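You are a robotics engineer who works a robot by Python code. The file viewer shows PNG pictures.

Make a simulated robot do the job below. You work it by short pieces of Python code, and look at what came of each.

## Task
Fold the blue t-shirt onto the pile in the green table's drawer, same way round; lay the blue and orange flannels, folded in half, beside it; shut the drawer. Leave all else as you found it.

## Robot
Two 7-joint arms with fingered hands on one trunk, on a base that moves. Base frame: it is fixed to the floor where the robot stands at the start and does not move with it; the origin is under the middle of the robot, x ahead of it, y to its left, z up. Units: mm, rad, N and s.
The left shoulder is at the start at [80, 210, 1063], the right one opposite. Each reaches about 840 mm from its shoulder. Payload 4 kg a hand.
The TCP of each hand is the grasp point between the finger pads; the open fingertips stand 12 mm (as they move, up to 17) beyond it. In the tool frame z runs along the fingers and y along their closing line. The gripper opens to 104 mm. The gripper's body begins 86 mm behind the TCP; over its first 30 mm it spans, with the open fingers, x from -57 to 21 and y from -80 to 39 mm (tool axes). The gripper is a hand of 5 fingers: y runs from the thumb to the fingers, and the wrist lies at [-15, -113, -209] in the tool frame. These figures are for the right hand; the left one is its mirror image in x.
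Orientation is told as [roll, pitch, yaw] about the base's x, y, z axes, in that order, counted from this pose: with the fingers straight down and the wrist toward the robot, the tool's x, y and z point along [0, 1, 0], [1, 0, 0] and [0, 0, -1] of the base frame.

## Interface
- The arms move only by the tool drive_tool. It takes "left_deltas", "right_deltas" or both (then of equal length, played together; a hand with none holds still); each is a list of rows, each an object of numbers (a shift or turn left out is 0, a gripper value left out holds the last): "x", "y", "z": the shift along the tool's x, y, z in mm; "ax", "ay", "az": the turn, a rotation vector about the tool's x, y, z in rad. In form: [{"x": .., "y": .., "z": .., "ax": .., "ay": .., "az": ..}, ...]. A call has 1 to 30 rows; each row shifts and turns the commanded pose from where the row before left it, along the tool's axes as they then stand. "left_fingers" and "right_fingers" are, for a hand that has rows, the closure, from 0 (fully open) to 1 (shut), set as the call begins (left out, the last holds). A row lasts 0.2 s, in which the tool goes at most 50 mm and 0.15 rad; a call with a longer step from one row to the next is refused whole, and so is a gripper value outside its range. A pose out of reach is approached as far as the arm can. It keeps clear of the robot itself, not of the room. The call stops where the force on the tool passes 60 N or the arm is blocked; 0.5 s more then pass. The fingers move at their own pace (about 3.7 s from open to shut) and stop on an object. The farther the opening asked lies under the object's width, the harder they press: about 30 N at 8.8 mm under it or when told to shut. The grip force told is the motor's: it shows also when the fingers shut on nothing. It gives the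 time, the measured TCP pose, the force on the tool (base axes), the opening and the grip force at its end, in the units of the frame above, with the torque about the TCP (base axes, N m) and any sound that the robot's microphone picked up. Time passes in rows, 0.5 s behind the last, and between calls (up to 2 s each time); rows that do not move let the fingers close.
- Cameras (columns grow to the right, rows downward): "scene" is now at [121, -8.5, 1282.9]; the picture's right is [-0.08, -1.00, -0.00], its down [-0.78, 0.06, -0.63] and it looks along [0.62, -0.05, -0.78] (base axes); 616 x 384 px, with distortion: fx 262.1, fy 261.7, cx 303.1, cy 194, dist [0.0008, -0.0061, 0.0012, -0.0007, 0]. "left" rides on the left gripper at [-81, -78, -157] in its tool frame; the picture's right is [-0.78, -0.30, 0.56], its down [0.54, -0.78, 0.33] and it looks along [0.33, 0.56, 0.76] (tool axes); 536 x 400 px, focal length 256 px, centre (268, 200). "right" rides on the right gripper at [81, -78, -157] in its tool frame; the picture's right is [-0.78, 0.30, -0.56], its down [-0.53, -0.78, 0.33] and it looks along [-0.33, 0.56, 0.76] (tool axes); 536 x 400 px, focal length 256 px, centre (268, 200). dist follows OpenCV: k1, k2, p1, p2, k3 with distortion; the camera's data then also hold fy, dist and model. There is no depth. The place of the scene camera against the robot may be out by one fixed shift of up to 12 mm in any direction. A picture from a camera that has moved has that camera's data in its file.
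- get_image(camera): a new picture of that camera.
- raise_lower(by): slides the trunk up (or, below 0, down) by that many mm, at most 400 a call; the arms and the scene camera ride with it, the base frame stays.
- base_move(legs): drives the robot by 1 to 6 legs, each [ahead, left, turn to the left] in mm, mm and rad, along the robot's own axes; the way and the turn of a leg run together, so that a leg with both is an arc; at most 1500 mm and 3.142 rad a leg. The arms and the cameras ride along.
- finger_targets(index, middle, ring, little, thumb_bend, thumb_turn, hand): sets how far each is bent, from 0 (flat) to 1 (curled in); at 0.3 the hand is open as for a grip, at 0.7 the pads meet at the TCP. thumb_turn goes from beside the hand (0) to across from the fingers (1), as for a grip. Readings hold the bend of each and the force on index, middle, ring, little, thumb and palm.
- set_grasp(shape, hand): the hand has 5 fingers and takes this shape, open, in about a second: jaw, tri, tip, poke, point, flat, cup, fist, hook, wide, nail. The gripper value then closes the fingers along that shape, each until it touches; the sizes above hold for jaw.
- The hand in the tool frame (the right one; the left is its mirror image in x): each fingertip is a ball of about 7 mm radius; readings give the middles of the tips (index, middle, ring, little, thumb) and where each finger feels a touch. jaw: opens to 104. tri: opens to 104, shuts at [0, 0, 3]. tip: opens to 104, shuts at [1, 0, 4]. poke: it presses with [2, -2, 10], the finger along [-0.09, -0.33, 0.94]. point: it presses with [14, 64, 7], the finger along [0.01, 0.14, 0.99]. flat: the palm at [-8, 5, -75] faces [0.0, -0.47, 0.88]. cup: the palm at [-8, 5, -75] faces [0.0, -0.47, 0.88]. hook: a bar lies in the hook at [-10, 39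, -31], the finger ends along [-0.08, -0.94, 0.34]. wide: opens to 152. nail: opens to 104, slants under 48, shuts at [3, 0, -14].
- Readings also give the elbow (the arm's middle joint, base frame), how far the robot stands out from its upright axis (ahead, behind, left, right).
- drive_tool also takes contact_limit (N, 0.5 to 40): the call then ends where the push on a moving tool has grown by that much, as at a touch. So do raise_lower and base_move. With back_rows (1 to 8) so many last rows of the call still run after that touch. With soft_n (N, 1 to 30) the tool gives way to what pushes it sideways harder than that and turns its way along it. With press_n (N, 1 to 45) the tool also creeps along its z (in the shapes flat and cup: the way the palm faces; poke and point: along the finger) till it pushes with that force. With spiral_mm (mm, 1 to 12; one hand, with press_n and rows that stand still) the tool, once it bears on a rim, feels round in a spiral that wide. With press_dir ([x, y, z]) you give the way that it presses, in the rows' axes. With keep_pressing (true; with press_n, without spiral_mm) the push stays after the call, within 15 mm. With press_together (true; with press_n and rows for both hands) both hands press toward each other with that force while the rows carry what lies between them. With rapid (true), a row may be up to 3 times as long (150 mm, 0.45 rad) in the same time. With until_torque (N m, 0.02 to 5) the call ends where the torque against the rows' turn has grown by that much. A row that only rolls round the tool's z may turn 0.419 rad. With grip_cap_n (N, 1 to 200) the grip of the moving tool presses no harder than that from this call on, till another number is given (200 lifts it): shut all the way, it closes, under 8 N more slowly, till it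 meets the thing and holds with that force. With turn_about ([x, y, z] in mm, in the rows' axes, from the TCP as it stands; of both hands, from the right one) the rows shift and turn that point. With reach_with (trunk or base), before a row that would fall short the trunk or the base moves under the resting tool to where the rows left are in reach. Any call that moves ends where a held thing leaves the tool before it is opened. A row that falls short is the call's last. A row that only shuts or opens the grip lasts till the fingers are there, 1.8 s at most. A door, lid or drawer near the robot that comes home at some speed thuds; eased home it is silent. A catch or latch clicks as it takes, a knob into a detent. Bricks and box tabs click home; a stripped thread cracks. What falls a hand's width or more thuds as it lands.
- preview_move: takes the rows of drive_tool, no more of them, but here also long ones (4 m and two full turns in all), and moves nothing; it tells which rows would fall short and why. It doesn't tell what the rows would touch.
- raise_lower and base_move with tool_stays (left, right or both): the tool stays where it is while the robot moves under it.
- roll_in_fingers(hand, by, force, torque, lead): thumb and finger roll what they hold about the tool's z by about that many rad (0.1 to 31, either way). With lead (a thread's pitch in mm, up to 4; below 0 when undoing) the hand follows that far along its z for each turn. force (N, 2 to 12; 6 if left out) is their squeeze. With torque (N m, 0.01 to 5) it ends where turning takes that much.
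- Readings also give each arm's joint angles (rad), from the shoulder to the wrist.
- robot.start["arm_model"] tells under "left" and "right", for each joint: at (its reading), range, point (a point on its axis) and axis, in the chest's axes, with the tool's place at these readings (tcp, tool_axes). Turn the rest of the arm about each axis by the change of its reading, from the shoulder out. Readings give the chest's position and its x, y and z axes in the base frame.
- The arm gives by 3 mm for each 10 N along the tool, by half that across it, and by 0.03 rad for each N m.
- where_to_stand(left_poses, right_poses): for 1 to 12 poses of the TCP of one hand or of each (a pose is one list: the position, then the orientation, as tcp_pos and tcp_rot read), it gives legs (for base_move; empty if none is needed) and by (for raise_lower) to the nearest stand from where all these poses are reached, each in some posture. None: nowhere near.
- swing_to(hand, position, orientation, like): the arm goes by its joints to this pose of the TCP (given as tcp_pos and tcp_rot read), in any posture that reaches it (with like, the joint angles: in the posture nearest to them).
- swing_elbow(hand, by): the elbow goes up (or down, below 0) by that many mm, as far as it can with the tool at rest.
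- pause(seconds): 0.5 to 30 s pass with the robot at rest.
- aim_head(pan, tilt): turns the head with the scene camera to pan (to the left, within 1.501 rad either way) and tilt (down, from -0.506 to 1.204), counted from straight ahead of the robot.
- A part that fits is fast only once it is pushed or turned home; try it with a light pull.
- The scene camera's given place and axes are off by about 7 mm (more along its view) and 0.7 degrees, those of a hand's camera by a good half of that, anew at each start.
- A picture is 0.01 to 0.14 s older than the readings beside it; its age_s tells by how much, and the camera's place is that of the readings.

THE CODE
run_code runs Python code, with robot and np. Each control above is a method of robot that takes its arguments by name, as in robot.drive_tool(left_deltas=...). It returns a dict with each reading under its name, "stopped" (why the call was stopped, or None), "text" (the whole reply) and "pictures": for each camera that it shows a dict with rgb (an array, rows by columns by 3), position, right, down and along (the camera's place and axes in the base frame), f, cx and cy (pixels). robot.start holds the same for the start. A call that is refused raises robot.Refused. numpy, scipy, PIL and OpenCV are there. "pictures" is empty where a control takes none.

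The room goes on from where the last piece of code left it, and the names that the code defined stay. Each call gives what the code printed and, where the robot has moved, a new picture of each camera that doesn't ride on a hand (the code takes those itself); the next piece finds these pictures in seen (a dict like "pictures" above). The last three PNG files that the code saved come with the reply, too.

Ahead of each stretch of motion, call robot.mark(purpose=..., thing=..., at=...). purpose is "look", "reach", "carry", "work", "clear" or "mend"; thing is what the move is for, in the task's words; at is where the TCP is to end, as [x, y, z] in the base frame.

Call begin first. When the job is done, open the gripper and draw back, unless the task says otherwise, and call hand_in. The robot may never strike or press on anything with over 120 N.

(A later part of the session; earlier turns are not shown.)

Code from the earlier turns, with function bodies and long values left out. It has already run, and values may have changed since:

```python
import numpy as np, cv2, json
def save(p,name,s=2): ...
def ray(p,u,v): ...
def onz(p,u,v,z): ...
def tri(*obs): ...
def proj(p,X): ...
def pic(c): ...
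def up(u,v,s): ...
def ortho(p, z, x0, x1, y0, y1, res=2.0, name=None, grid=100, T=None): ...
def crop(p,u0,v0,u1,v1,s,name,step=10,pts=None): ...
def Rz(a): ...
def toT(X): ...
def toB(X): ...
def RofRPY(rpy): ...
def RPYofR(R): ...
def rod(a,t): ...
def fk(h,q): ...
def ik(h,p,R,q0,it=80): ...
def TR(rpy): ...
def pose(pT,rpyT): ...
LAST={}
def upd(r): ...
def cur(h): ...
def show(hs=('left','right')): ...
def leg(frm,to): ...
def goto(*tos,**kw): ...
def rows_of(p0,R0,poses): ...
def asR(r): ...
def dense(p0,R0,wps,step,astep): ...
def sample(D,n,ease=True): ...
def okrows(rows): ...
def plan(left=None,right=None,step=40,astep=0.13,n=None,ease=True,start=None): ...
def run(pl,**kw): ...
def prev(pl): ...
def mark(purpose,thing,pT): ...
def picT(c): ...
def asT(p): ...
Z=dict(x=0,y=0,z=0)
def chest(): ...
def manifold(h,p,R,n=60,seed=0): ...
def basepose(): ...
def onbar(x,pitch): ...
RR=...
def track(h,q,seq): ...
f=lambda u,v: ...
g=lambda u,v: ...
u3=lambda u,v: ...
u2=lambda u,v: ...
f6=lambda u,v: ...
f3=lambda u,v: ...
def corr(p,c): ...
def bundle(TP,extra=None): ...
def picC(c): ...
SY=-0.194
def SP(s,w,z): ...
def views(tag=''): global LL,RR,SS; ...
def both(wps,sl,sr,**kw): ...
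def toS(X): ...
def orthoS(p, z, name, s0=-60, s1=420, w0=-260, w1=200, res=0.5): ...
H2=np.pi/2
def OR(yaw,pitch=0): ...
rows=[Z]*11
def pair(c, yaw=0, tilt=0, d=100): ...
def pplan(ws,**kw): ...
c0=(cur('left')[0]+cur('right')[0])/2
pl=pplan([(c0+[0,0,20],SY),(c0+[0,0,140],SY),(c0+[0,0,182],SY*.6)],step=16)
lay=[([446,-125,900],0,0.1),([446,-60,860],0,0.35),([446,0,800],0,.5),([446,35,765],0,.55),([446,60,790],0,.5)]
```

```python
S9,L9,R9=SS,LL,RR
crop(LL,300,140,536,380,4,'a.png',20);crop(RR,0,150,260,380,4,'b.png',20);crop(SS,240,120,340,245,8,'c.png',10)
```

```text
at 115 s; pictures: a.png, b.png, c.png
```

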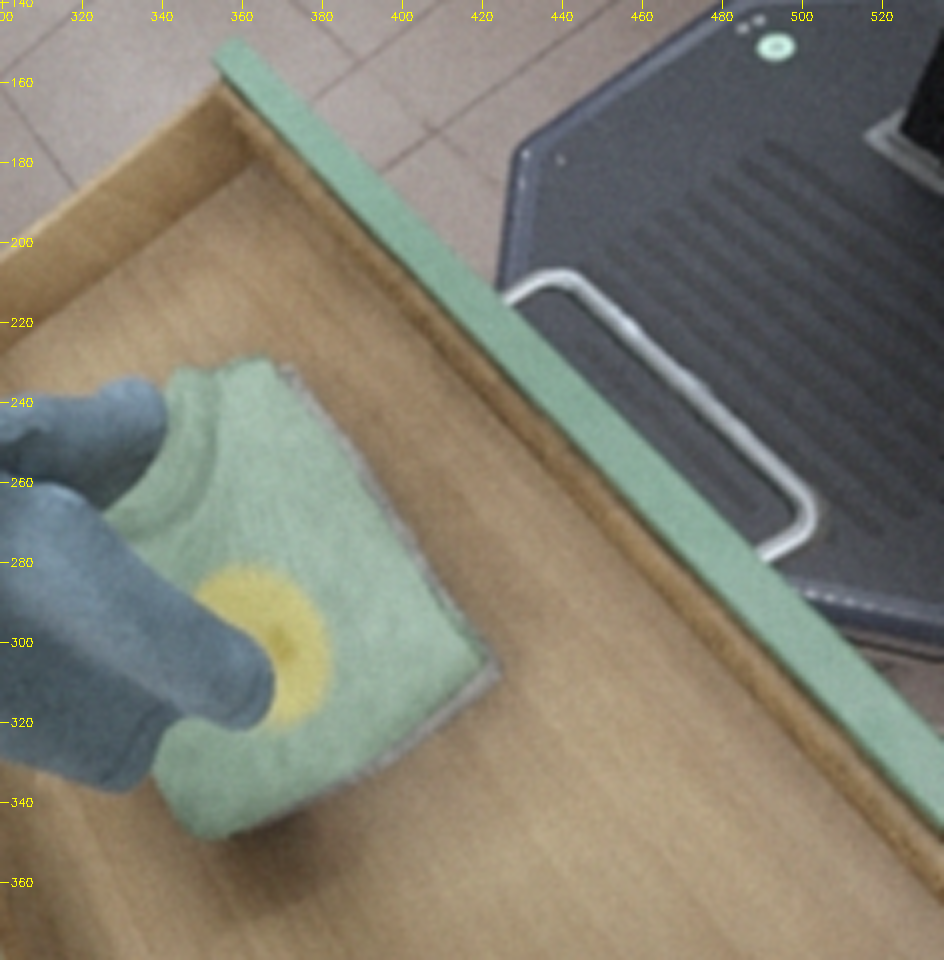

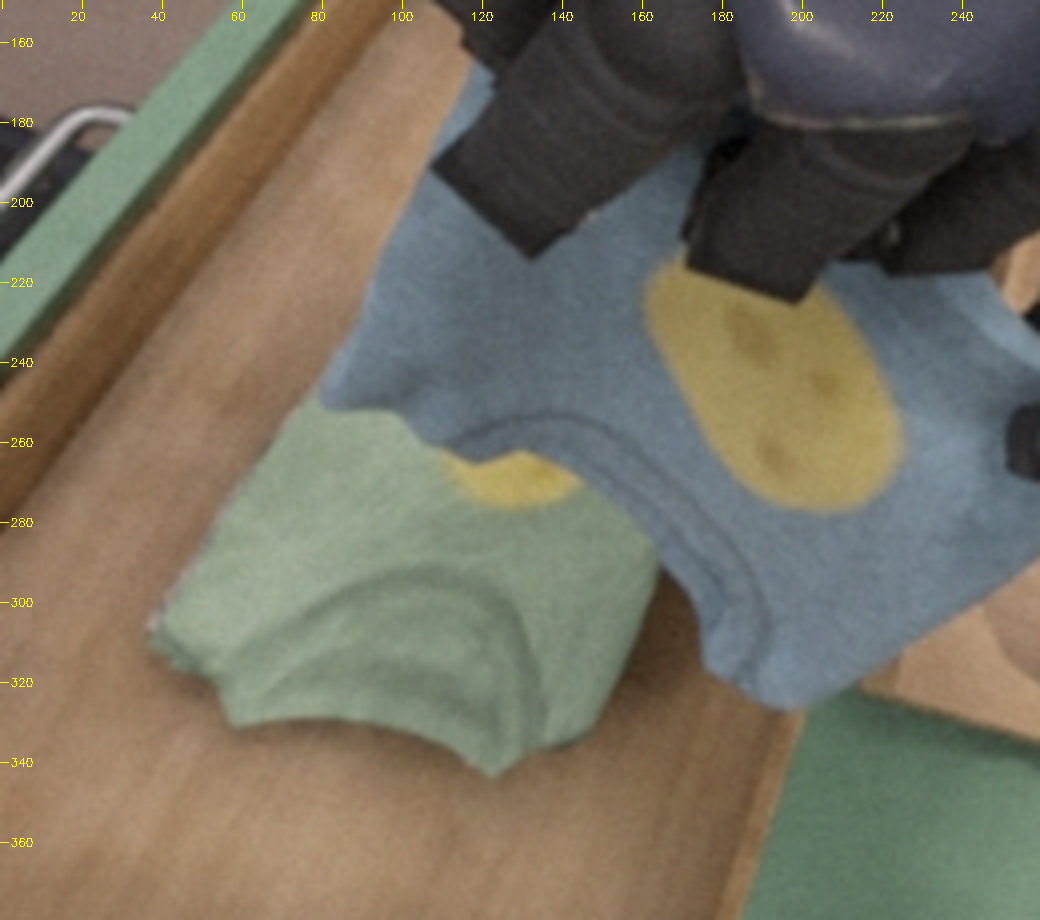

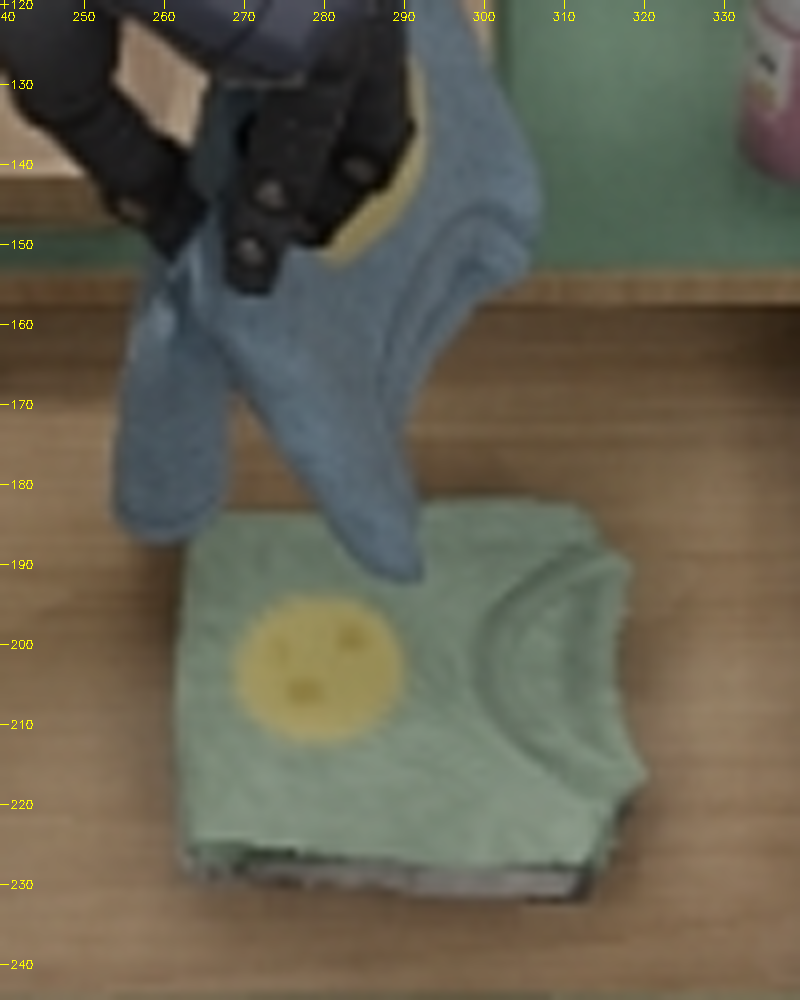

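```python
f4=lambda u,v:(170+(u+.5)/4-.5,80+(v+.5)/4-.5)
for nm,o in dict(neckN=[(SS,320,216.5),(RR,58,331),(LL,343,232)],neckF=[(SS,318,190),(RR,122.5,344)],cornNL=[(SS,263,225),(LL,421,303)],cornFL=[(SS,264,184),(LL,350,348)],spot=[(SS,277.5,206),(LL,370,302)],shF=[(SS,312,183),(RR,146,334)],
  frontR=[(SS,*f4(752,661)),(LL,353,154)],frontR2=[(SS,*f4(755,681)),(LL,359,149)],
  blue_shN=[(SS,291.5,191.5),(RR,80,251),(LL,333,234)],blue_neckF=[(SS,304,154.5),(RR,176,316)],blue_hemN=[(SS,260,186),(LL,364,316)]).items():
    X,e=tri(*o);print(nm,X,e)
for z in (700,706,712): print(z,'floor: R corner',onz(LL,365,181,z),'L line',onz(SS,*f4(168,655),z),onz(SS,*f4(213,325),z),'R line',onz(SS,*f4(712,655),z))
print('table edge',onz(SS,*f4(600,296),810),onz(SS,*f4(200,296),810),'front panel',onz(SS,*f4(100,667),785),onz(SS,*f4(752,661),785))
```

```text
neckN [ 410.  -111.3  726.3] [3.5, 4.7, 6.2]
neckF [ 490.7 -108.   736.8] [3.6, 3.6]
cornNL [378.6  56.2 734.6] [1.3, 1.3]
cornFL [512.3  62.4 737.4] [0.9, 0.9]
spot [446.   18.2 720.1] [2.0, 2.0]
shF [518.1 -89.4 731.6] [2.9, 2.9]
frontR [ 307.3 -201.7  782.3] [2.0, 2.0]
frontR2 [ 293.7 -202.1  782.7] [1.7, 1.7]
blue_shN [395.7 -35.6 918. ] [5.0, 3.3, 5.4]
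blue_neckF [508.4 -63.7 898. ] [3.0, 3.0]
blue_hemN [431.1  49.1 873.7] [0.8, 0.8]
700 floor: R corner [ 320.4 -186.3  700. ] L line [333.6 209.1 700. ] [622.9 216.1 700. ] R line [ 333.3 -189.   700. ]
706 floor: R corner [ 320.8 -183.   706. ] L line [331.9 207.  706. ] [618.9 213.9 706. ] R line [ 331.6 -188.   706. ]
712 floor: R corner [ 321.1 -179.8  712. ] L line [330.1 204.9 712. ] [614.8 211.7 712. ] R line [ 329.9 -186.9  712. ]
table edge [ 574.6 -107.6  810. ] [574.6 189.2 810. ] front panel [301.2 221.5 785. ] [ 304.9 -199.8  785. ]
at 115 s; pictures: none, as the robot has not moved
```

```python
mark('carry','blue t-shirt',[447,34,763])
upd(robot.raise_lower(by=-100))
pl=pplan([([450,-60,950],-0.04,0.3),([446,-112,918],0,0.55)],step=20,astep=.08); prev(pl)
prev(pplan([([450,-60,950],-0.04,0.3),([446,-112,918],0,0.55),([446,-85,880],0,.55),([446,-30,840],0,.55),([446,34,762],0,.55),([446,55,780],0,.55)],step=40))
run(pl); show()
views(); crop(SS,220,110,420,290,6,'a.png',10)
```

```text
8 rows: every row is in reach
left fingertips at the last pose, as now bent (base frame): [[363.0, -183.0, 915.0], [375.0, -186.0, 915.0], [398.0, -186.0, 916.0], [414.0, -183.0, 928.0], [372.0, -170.0, 907.0]]
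right fingertips at the last pose, as now bent (base frame): [[462.0, -196.0, 910.0], [483.0, -199.0, 911.0], [495.0, -203.0, 916.0], [512.0, -198.0, 926.0], [467.0, -209.0, 920.0]]
12 rows: every row is in reach
left fingertips at the last pose, as now bent (base frame): [[392.0, -19.0, 777.0], [405.0, -22.0, 777.0], [427.0, -22.0, 778.0], [443.0, -19.0, 790.0], [402.0, -6.0, 769.0]]
right fingertips at the last pose, as now bent (base frame): [[491.0, -32.0, 772.0], [512.0, -35.0, 773.0], [524.0, -39.0, 778.0], [541.0, -34.0, 788.0], [496.0, -45.0, 782.0]]
left T [ 396.5 -112.   917. ] rpy [-0.0, -0.55, -1.57] F [ 1.5 -0.1  1.6] gap 0.0 grip 29.8 ff [0.1, 0.0, 0.0, 0.1, 0.0, 0.1] q [0.8, 1.03, -1.58, 1.84, 1.86, -0.76, -0.89] elb [262.5 351.4 988. ]
right T [ 496.6 -112.5  917.2] rpy [0.0, 0.55, 1.58] F [-0.   0.7 -1.1] gap 0.0 grip 29.8 ff [0.0, 0.1, 0.0, 0.0, 0.0, 0.0] q [0.29, 1.51, -1.45, 1.36, 1.53, -1.59, -0.5] elb [ 381.8 -370.9 1122. ]
base [23.062, -57.145, 0.004] chest z 1143.4 t 119.0
at 119 s; pictures: scene, h.png, a.png
```

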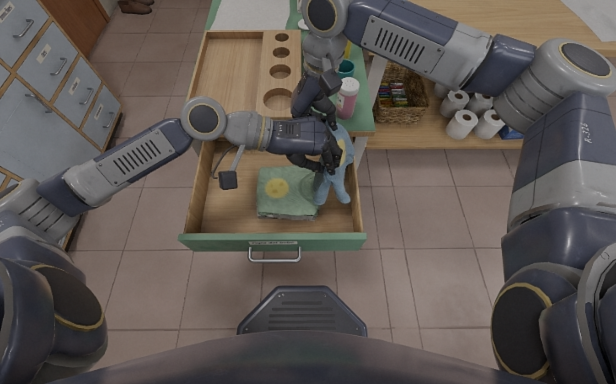

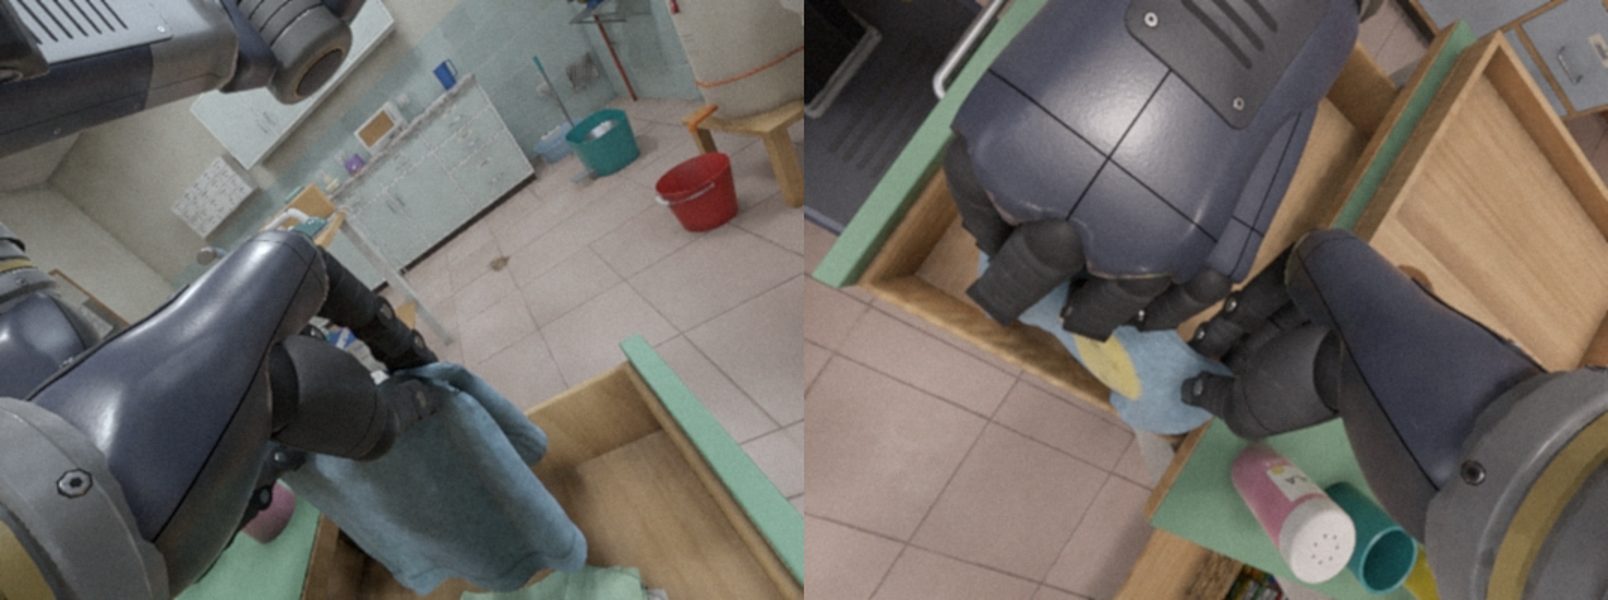

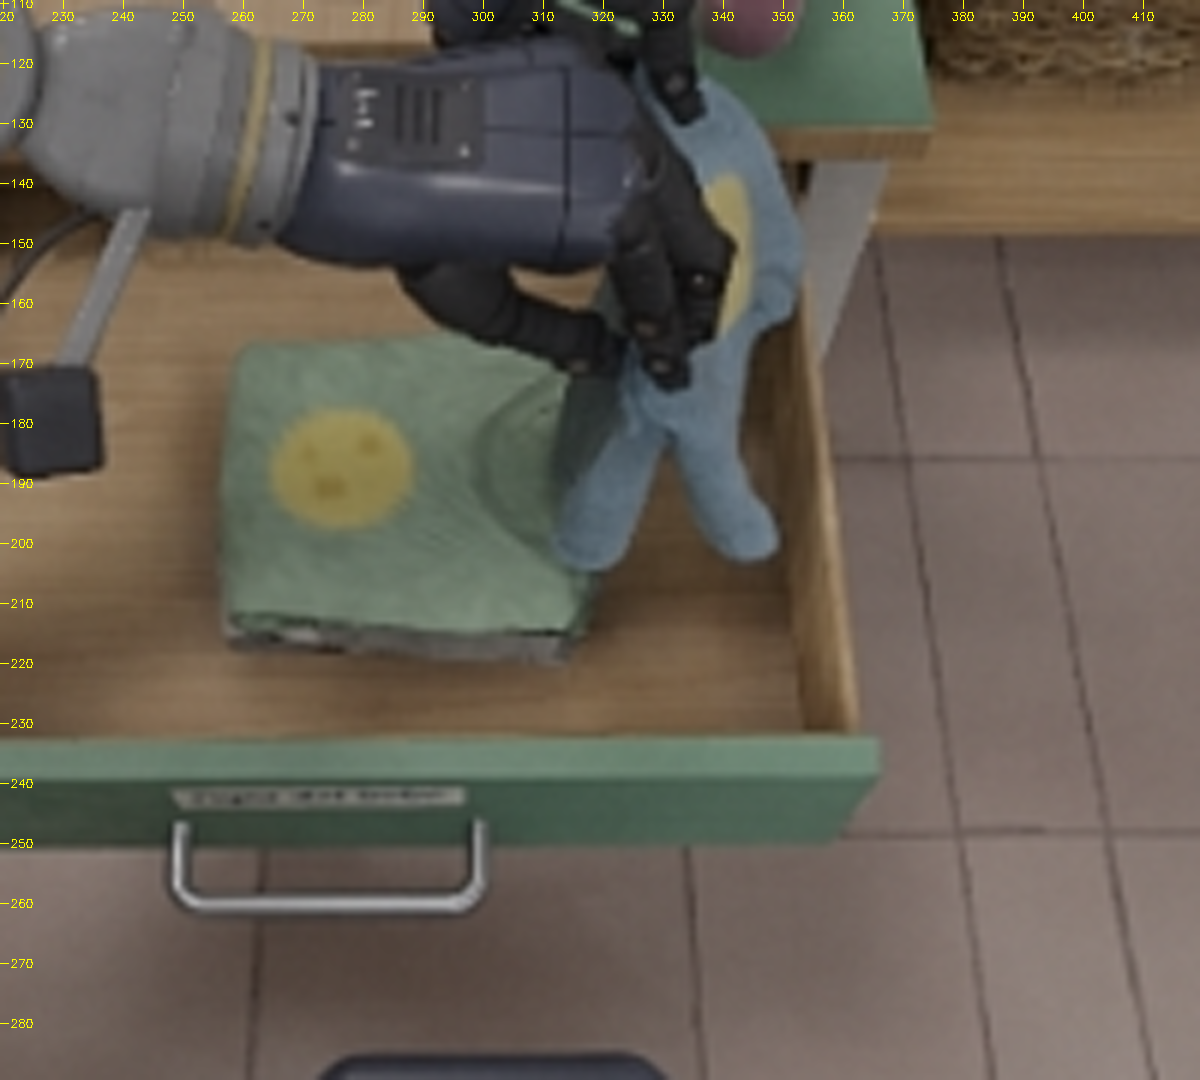

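```python
crop(LL,220,220,460,400,5,'a.png',20)
for nm,o in dict(hemN=[(SS,316,204),(LL,388,376)],shN=[(SS,345,202),(LL,363,298)]).items():
    X,e=tri(*o);print(nm,X,e)
o,d=ray(LL,283,396); print([o+d*(y-o[1])/d[1] for y in (-95,-105,-115)])
o,d=ray(LL,340,393); print([o+d*(y-o[1])/d[1] for y in (-95,-105,-115)])
```

```text
hemN [397.5 -92.4 745.1] [3.2, 3.2]
shN [ 391.6 -162.4  766.4] [1.6, 1.6]
[array([505.7, -95. , 766.9]), array([ 519.9, -105. ,  748.4]), array([ 534.1, -115. ,  729.9])]
[array([454.2, -95. , 740.4]), array([ 464.4, -105. ,  719.8]), array([ 474.7, -115. ,  699.3])]
at 119 s; pictures: a.png
```

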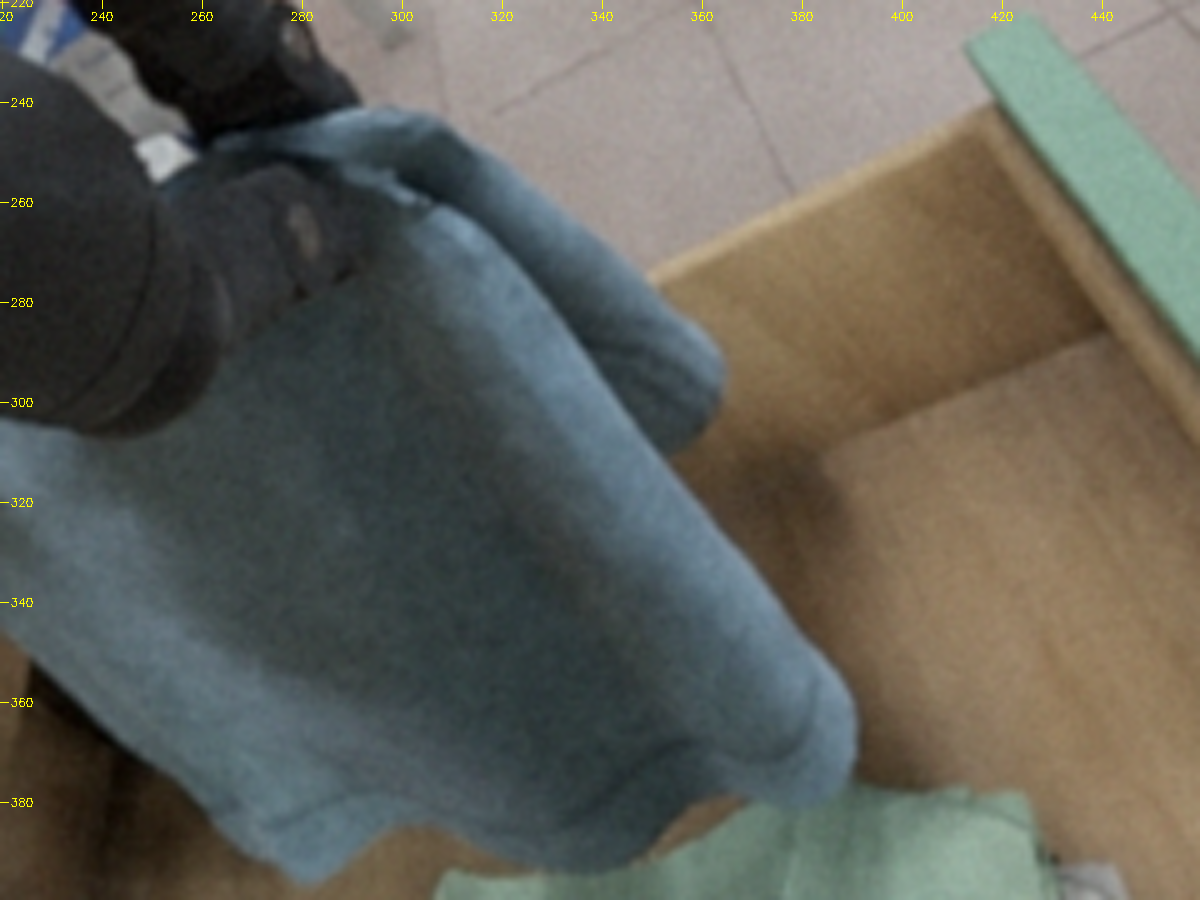

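```python
pl=pplan([([446,-125,903],0,.55),([446,-116,893],0,.55),([446,-78,882],0,.55),([446,-33,854],0,.55),([446,6,816],0,.55),([446,32,781],0,.55),([446,44,765],0,.55)],step=11); prev(pl)
run(pl); show()
views(); crop(SS,200,110,400,290,6,'a.png',10)
```

```text
24 rows: every row is in reach
left fingertips at the last pose, as now bent (base frame): [[390.0, -30.0, 762.0], [403.0, -35.0, 762.0], [425.0, -33.0, 764.0], [441.0, -30.0, 776.0], [400.0, -18.0, 755.0]]
right fingertips at the last pose, as now bent (base frame): [[490.0, -42.0, 757.0], [510.0, -45.0, 758.0], [523.0, -50.0, 763.0], [540.0, -45.0, 773.0], [494.0, -56.0, 767.0]]
left T [396.8  43.5 764.5] rpy [0.01, -0.56, -1.57] F [3.1 0.3 1.5] gap 0.0 grip 29.7 ff [0.0, 0.0, 0.0, 0.0, 0.1, 0.0] q [1.3, 0.78, -1.78, 1.48, 2.04, -1.17, -1.66] elb [136.1 365.5 933. ]
right T [496.1  43.8 764.3] rpy [0.0, 0.56, 1.57] F [ 0.4  2.  -1. ] gap 0.0 grip 29.8 ff [0.0, 0.0, 0.1, 0.0, 0.0, 0.0] q [-0.26, 1.28, -1.54, 0.78, 1.39, -1.3, -0.51] elb [ 382.9 -211.2 1055. ]
base [22.69, -56.195, 0.004] chest z 1141.9 t 126.4
at 127 s; pictures: scene, h.png, a.png
```

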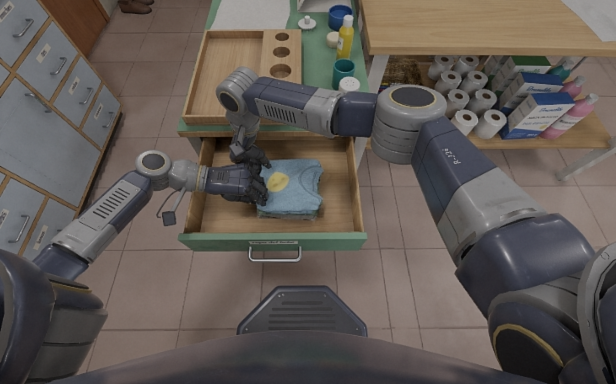

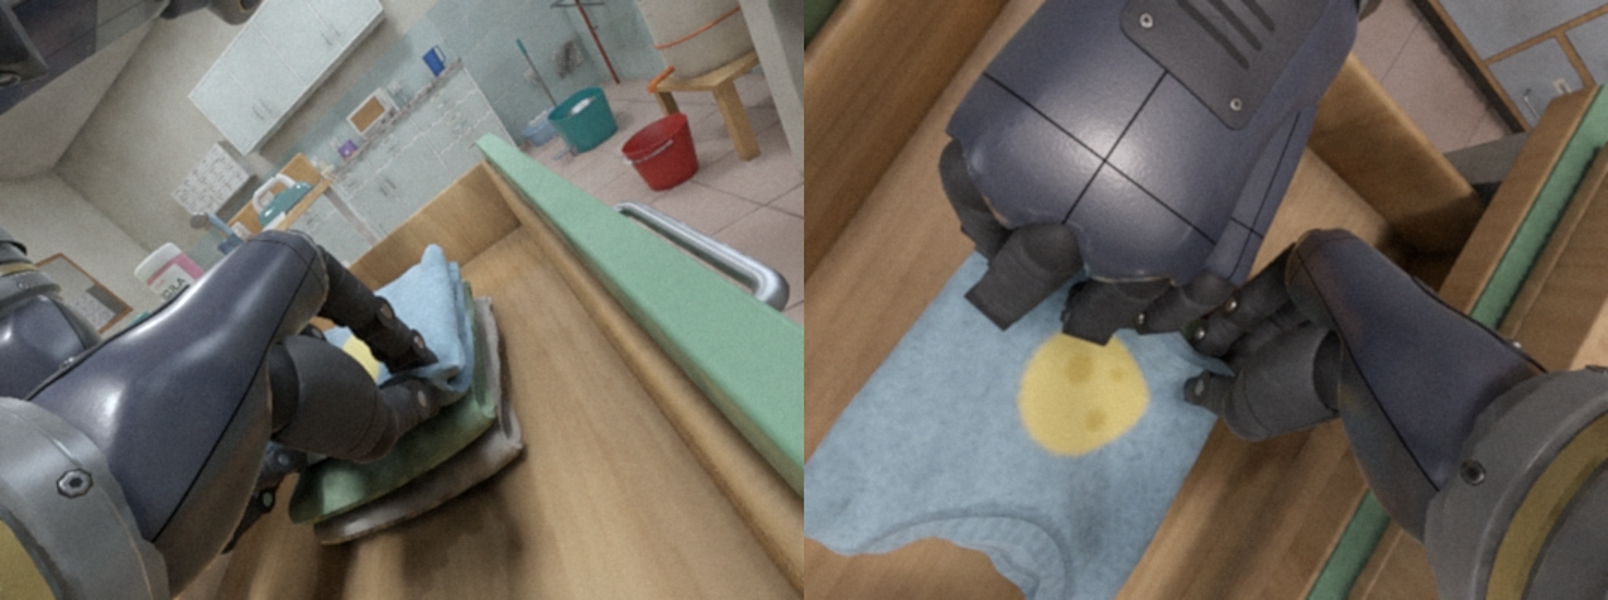

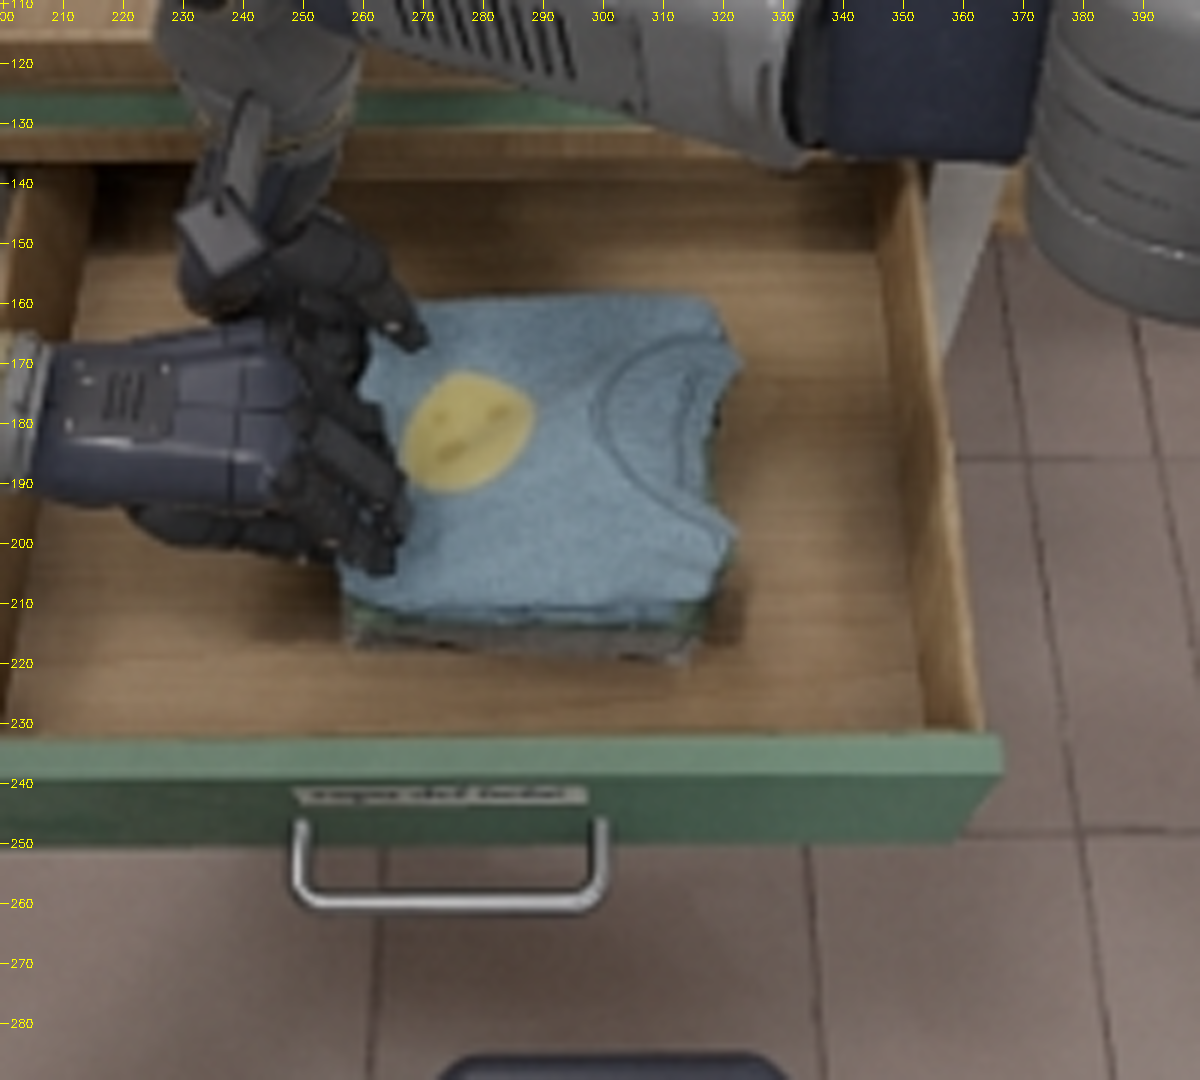

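```python
mark('clear','blue t-shirt',[400,170,960])
upd(robot.drive_tool(left_deltas=[Z],right_deltas=[Z],left_fingers=0.77,right_fingers=0.77))
a=pair([446,60,780],0,.55);b=pair([446,66,815],0,.45)
wl=[a[0],b[0],([400,125,890],OR(-1.15,-.1)),([430,200,965],OR(-0.1,0))]
wr=[a[1],b[1],([490,-30,895],OR(1.15,.15)),([440,-300,965],OR(0.1,0))]
pl=plan(left=wl,right=wr,step=36,astep=.13); prev(pl)
```

```text
15 rows: every row is in reach
left fingertips at the last pose, as now bent (base frame): [[472.0, 110.0, 962.0], [479.0, 126.0, 962.0], [482.0, 143.0, 965.0], [488.0, 156.0, 977.0], [450.0, 122.0, 965.0]]
right fingertips at the last pose, as now bent (base frame): [[400.0, -369.0, 960.0], [399.0, -386.0, 959.0], [397.0, -402.0, 963.0], [398.0, -417.0, 975.0], [359.0, -372.0, 960.0]]
at 128 s; pictures: scene
```

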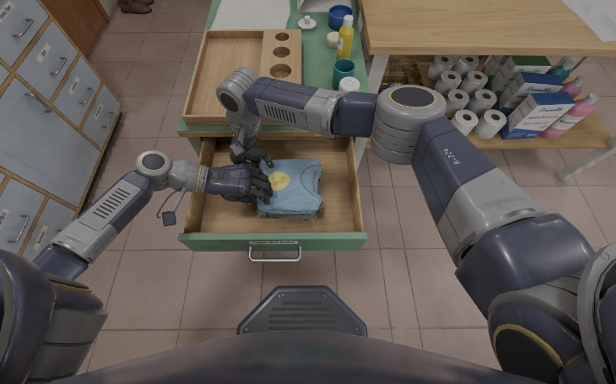

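```python
run(pl,left_fingers=0.6,right_fingers=0.6); show()
views(); crop(SS,170,110,380,280,6,'a.png',10); ortho(SS,748,280,620,-230,240,0.5,'b.png',50);
```

```text
left T [429.9 198.5 965.3] rpy [0.0, -0.0, -0.1] F [ 2.4 -1.2  0.3] gap 42.1 grip 0.0 ff [0.1, 0.1, 0.0, 0.1, 0.0, 0.0] q [1.44, 1.76, -1.5, 2.22, 1.3, -1.03, 0.82] elb [ 116.3  448.3 1196. ]
right T [ 439.5 -301.7  964.1] rpy [0.0, -0.0, 0.1] F [-0.1  1.9  0.7] gap 41.1 grip 0.1 ff [0.0, 0.0, 0.0, 0.1, 0.1, 0.1] q [1.32, 1.36, -1.3, 2.2, 1.12, -1.42, 0.71] elb [ 155.5 -554.3 1073. ]
base [21.701, -57.488, 0.004] chest z 1141.3 t 133.3
at 133 s; pictures: scene, h.png, a.png, b.png
```

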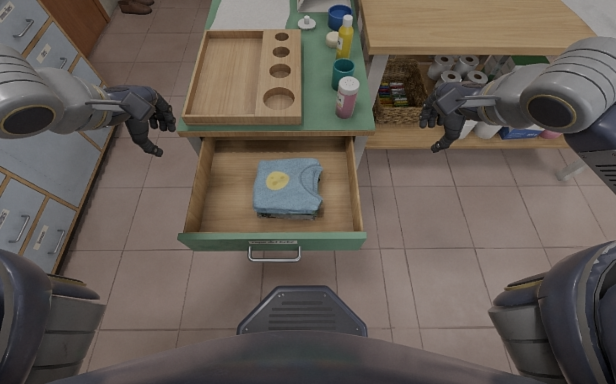

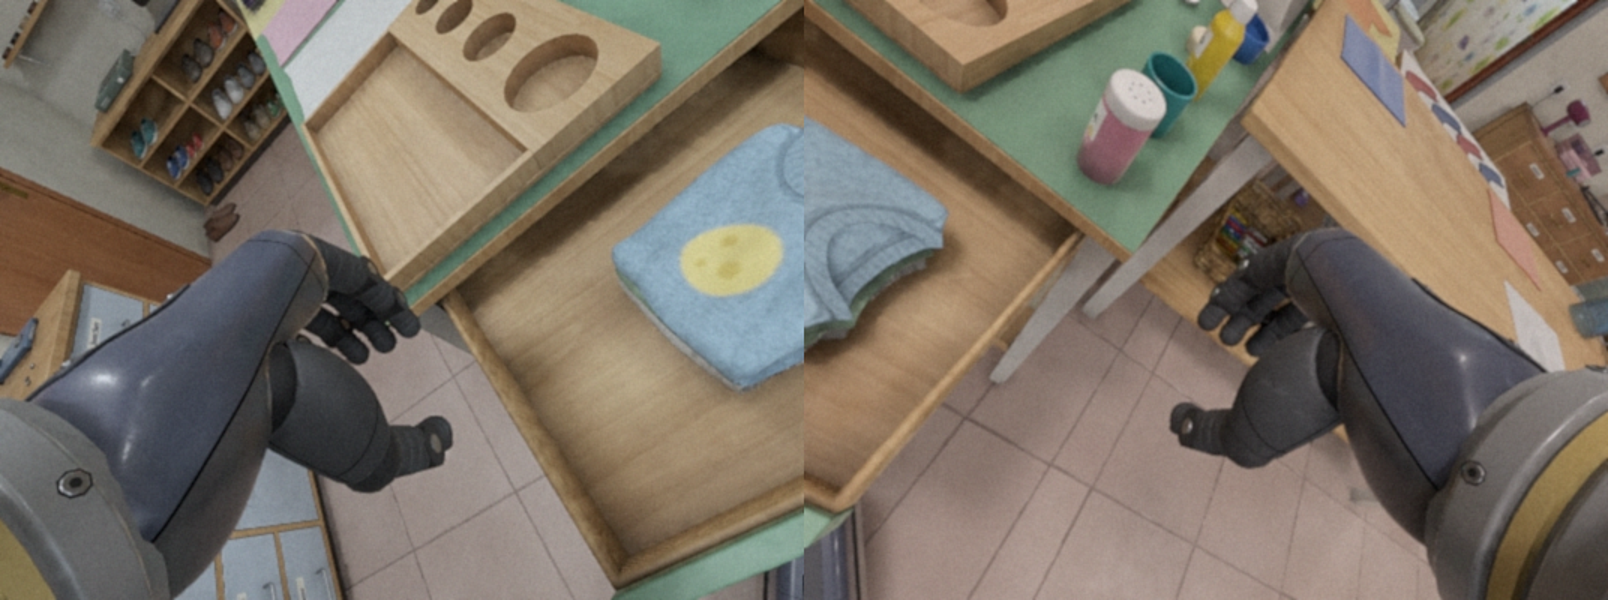

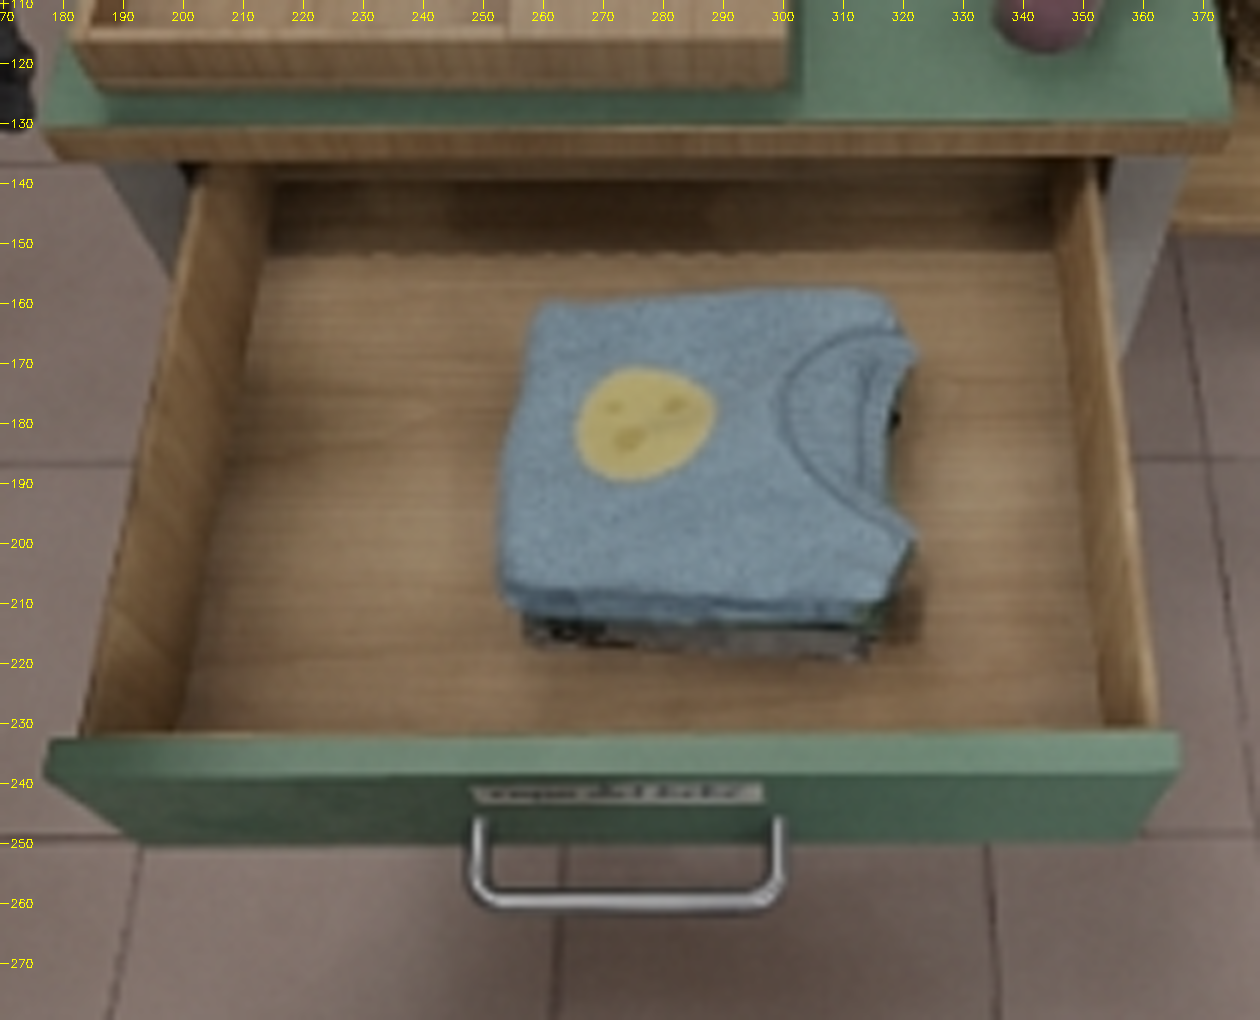

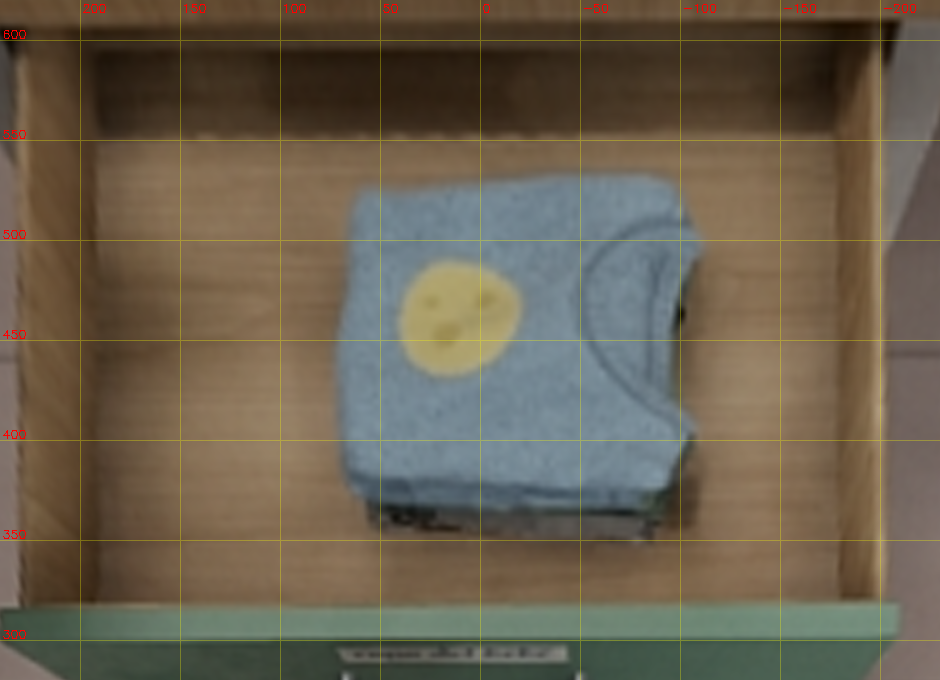

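```python
for nm,o in dict(spot=[(SS,274,183),(LL,486,180)],FL=[(SS,259.5,160),(LL,410,165)],NL=[(SS,254,207),(LL,492,257)],neckF=[(SS,322,168.5),(RR,92,164)],neckN=[(SS,322,199),(RR,29,211)]).items():
    X,e=tri(*o);print(nm,X,e)
print('under edge',tri((SS,372,135.5),(RR,215,173)))
S10,L10,R10=SS,LL,RR
mark('reach','blue and orange flannels',[1300,-452,880])
upd(robot.aim_head(pan=0.0,tilt=0.92))
upd(robot.raise_lower(by=60))
goto((25,-480,0),(220,-740,0),(572,-740,0)); show()
views(); ortho(SS,863,820,1560,-1300,-220,0.9,'b.png',50);
```

```text
spot [441.4  14.8 768.6] [0.9, 0.9]
FL [511.6  57.1 768.6] [0.8, 0.8]
NL [376.8  64.6 756.8] [2.8, 2.8]
neckF [ 501.  -110.8  740.9] [0.5, 0.5]
neckN [ 409.8 -107.1  739.9] [0.9, 0.9]
under edge (array([ 590.4, -249.8,  775.2]), [2.0, 2.0])
left T [ 978.6 -490.5 1024.6] rpy [0.0, -0.0, -0.1] F [-0.5  0.8  0.5] gap 42.1 grip 0.0 ff [0.0, 0.0, 0.0, 0.1, 0.0, 0.0] q [1.44, 1.76, -1.5, 2.22, 1.31, -1.02, 0.82] elb [ 664.5 -241.4 1258. ]
right T [ 987.7 -990.9 1023.3] rpy [0.0, -0.0, 0.1] F [0.9 1.9 1.3] gap 41.1 grip 0.0 ff [0.0, 0.0, 0.0, 0.1, 0.2, 0.0] q [1.32, 1.36, -1.3, 2.2, 1.12, -1.42, 0.71] elb [  701.4 -1243.4  1133. ]
base [569.947, -746.133, 0.002] chest z 1201.3 t 142.7
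at 143 s; pictures: scene, h.png, b.png
```

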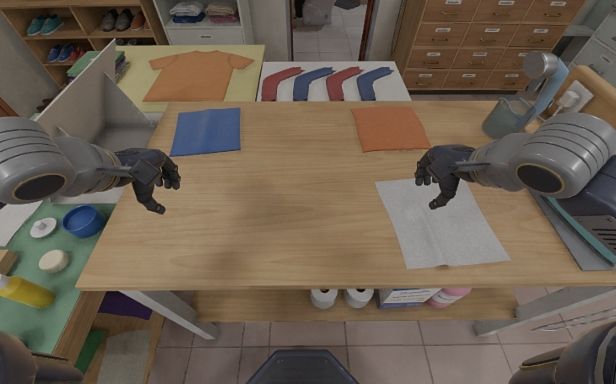

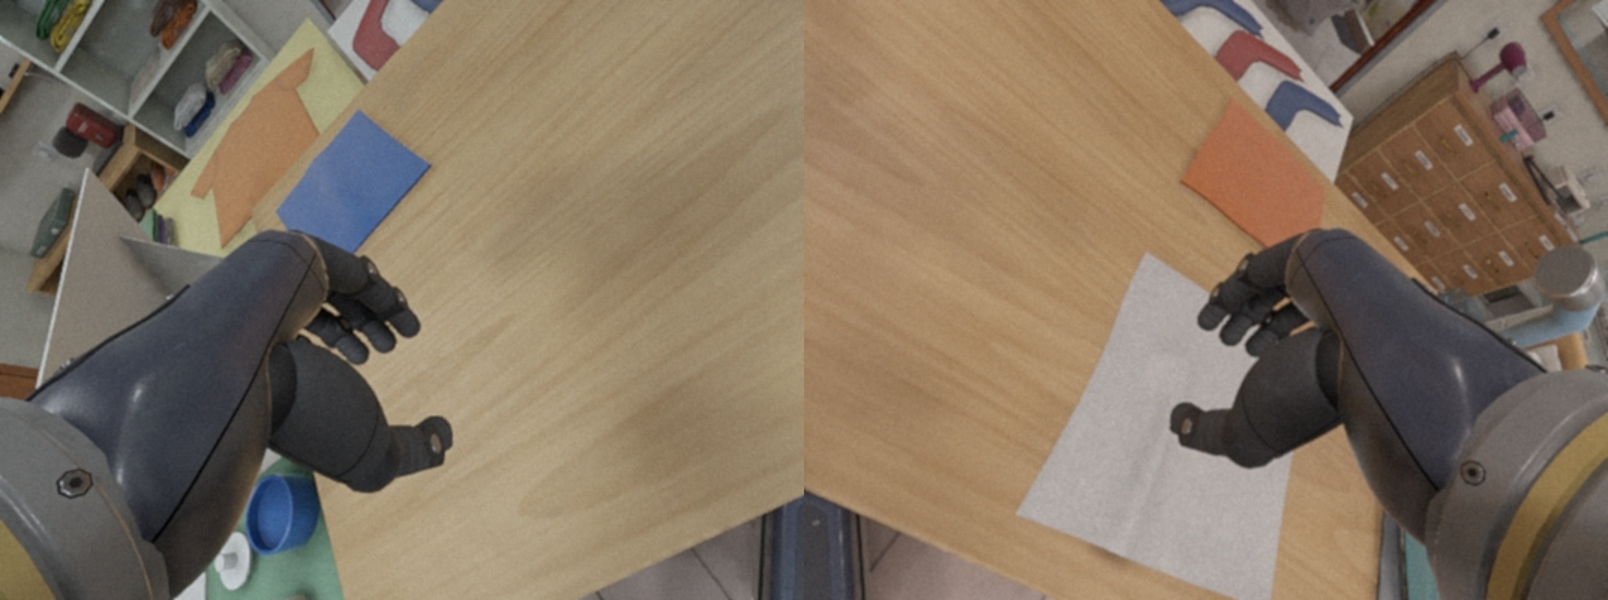

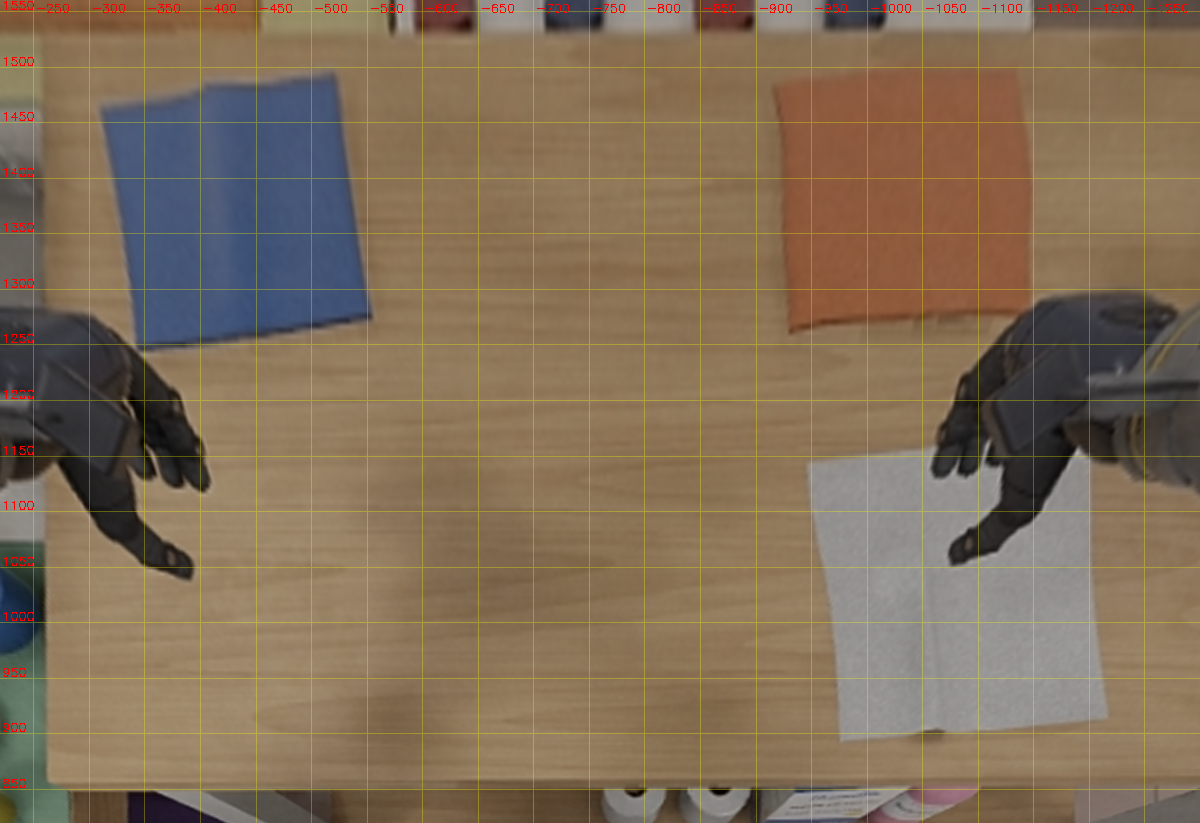

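```python
mark('reach','blue flannel',[1308,-467,876])
pl=plan(left=[([1230,-470,950],OR(0.1)),([1308,-467,892],OR(0.137))],step=38); prev(pl)
run(pl)
rows=[dict(z=7),dict(z=3)]+[Z]*3
upd(robot.drive_tool(left_deltas=rows,press_n=5)); show(['left'])
views()
p,R=cur('left'); pl=plan(left=[(p+[-350,-185,0],None)],step=22); prev(pl)
```

```text
11 rows: every row is in reach
left fingertips at the last pose, as now bent (base frame): [[1233.0, -695.0, 889.0], [1234.0, -678.0, 889.0], [1235.0, -661.0, 893.0], [1237.0, -647.0, 905.0], [1177.0, -687.0, 890.0]]
left T [1307.4 -466.9  873.7] rpy [0.0, -0.0, 0.14] F [1.4 0.1 4.1] gap 42.2 grip 0.0 ff [0.0, 0.0, 0.0, 0.1, 0.0, 0.0] q [0.44, 1.38, -1.66, 0.61, 1.25, -0.75, 0.47] elb [ 904.9 -393.6 1146. ]
base [569.658, -746.793, 0.002] chest z 1202.7 t 146.8
19 rows: every row is in reach
left fingertips at the last pose, as now bent (base frame): [[857.0, -817.0, 869.0], [858.0, -800.0, 869.0], [858.0, -783.0, 873.0], [861.0, -769.0, 885.0], [800.0, -808.0, 870.0]]
at 147 s; pictures: scene, h.png
```

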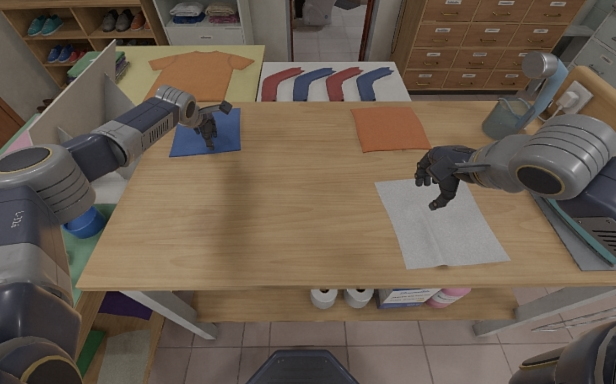

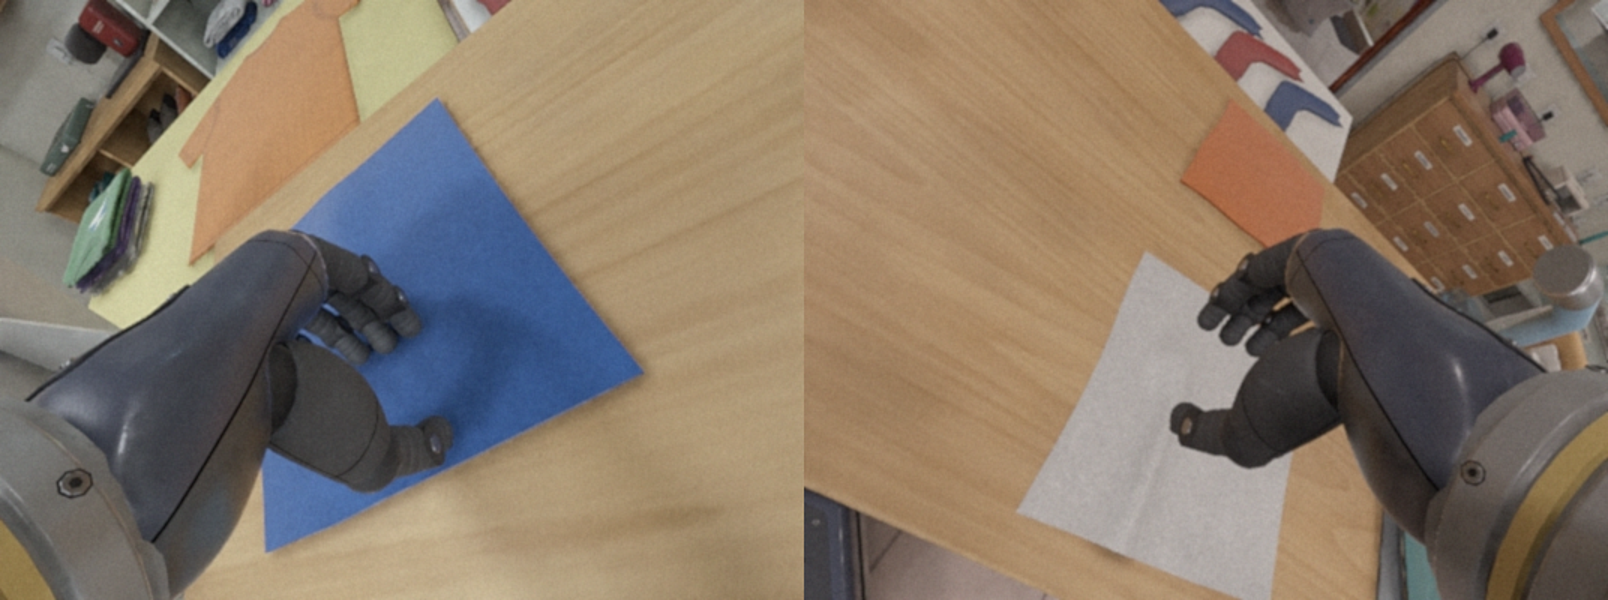

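```python
mark('carry','blue flannel',[957,-652,874])
run(pl,press_n=5); show(['left'])
views(); ortho(SS,862,820,1560,-1000,-220,0.9,'b.png',50);
```

```text
left T [ 959.  -652.3  874.2] rpy [-0.0, -0.01, 0.14] F [2.9 3.3 3.4] gap 36.3 grip 0.2 ff [0.1, 0.0, 0.0, 0.0, 0.0, 0.1] q [0.66, 1.13, -1.91, 2.13, 0.37, -1.62, 1.68] elb [ 850.9 -352.5 1081. ]
base [569.363, -746.846, 0.002] chest z 1202.6 t 151.4
at 151 s; pictures: scene, h.png, b.png
```

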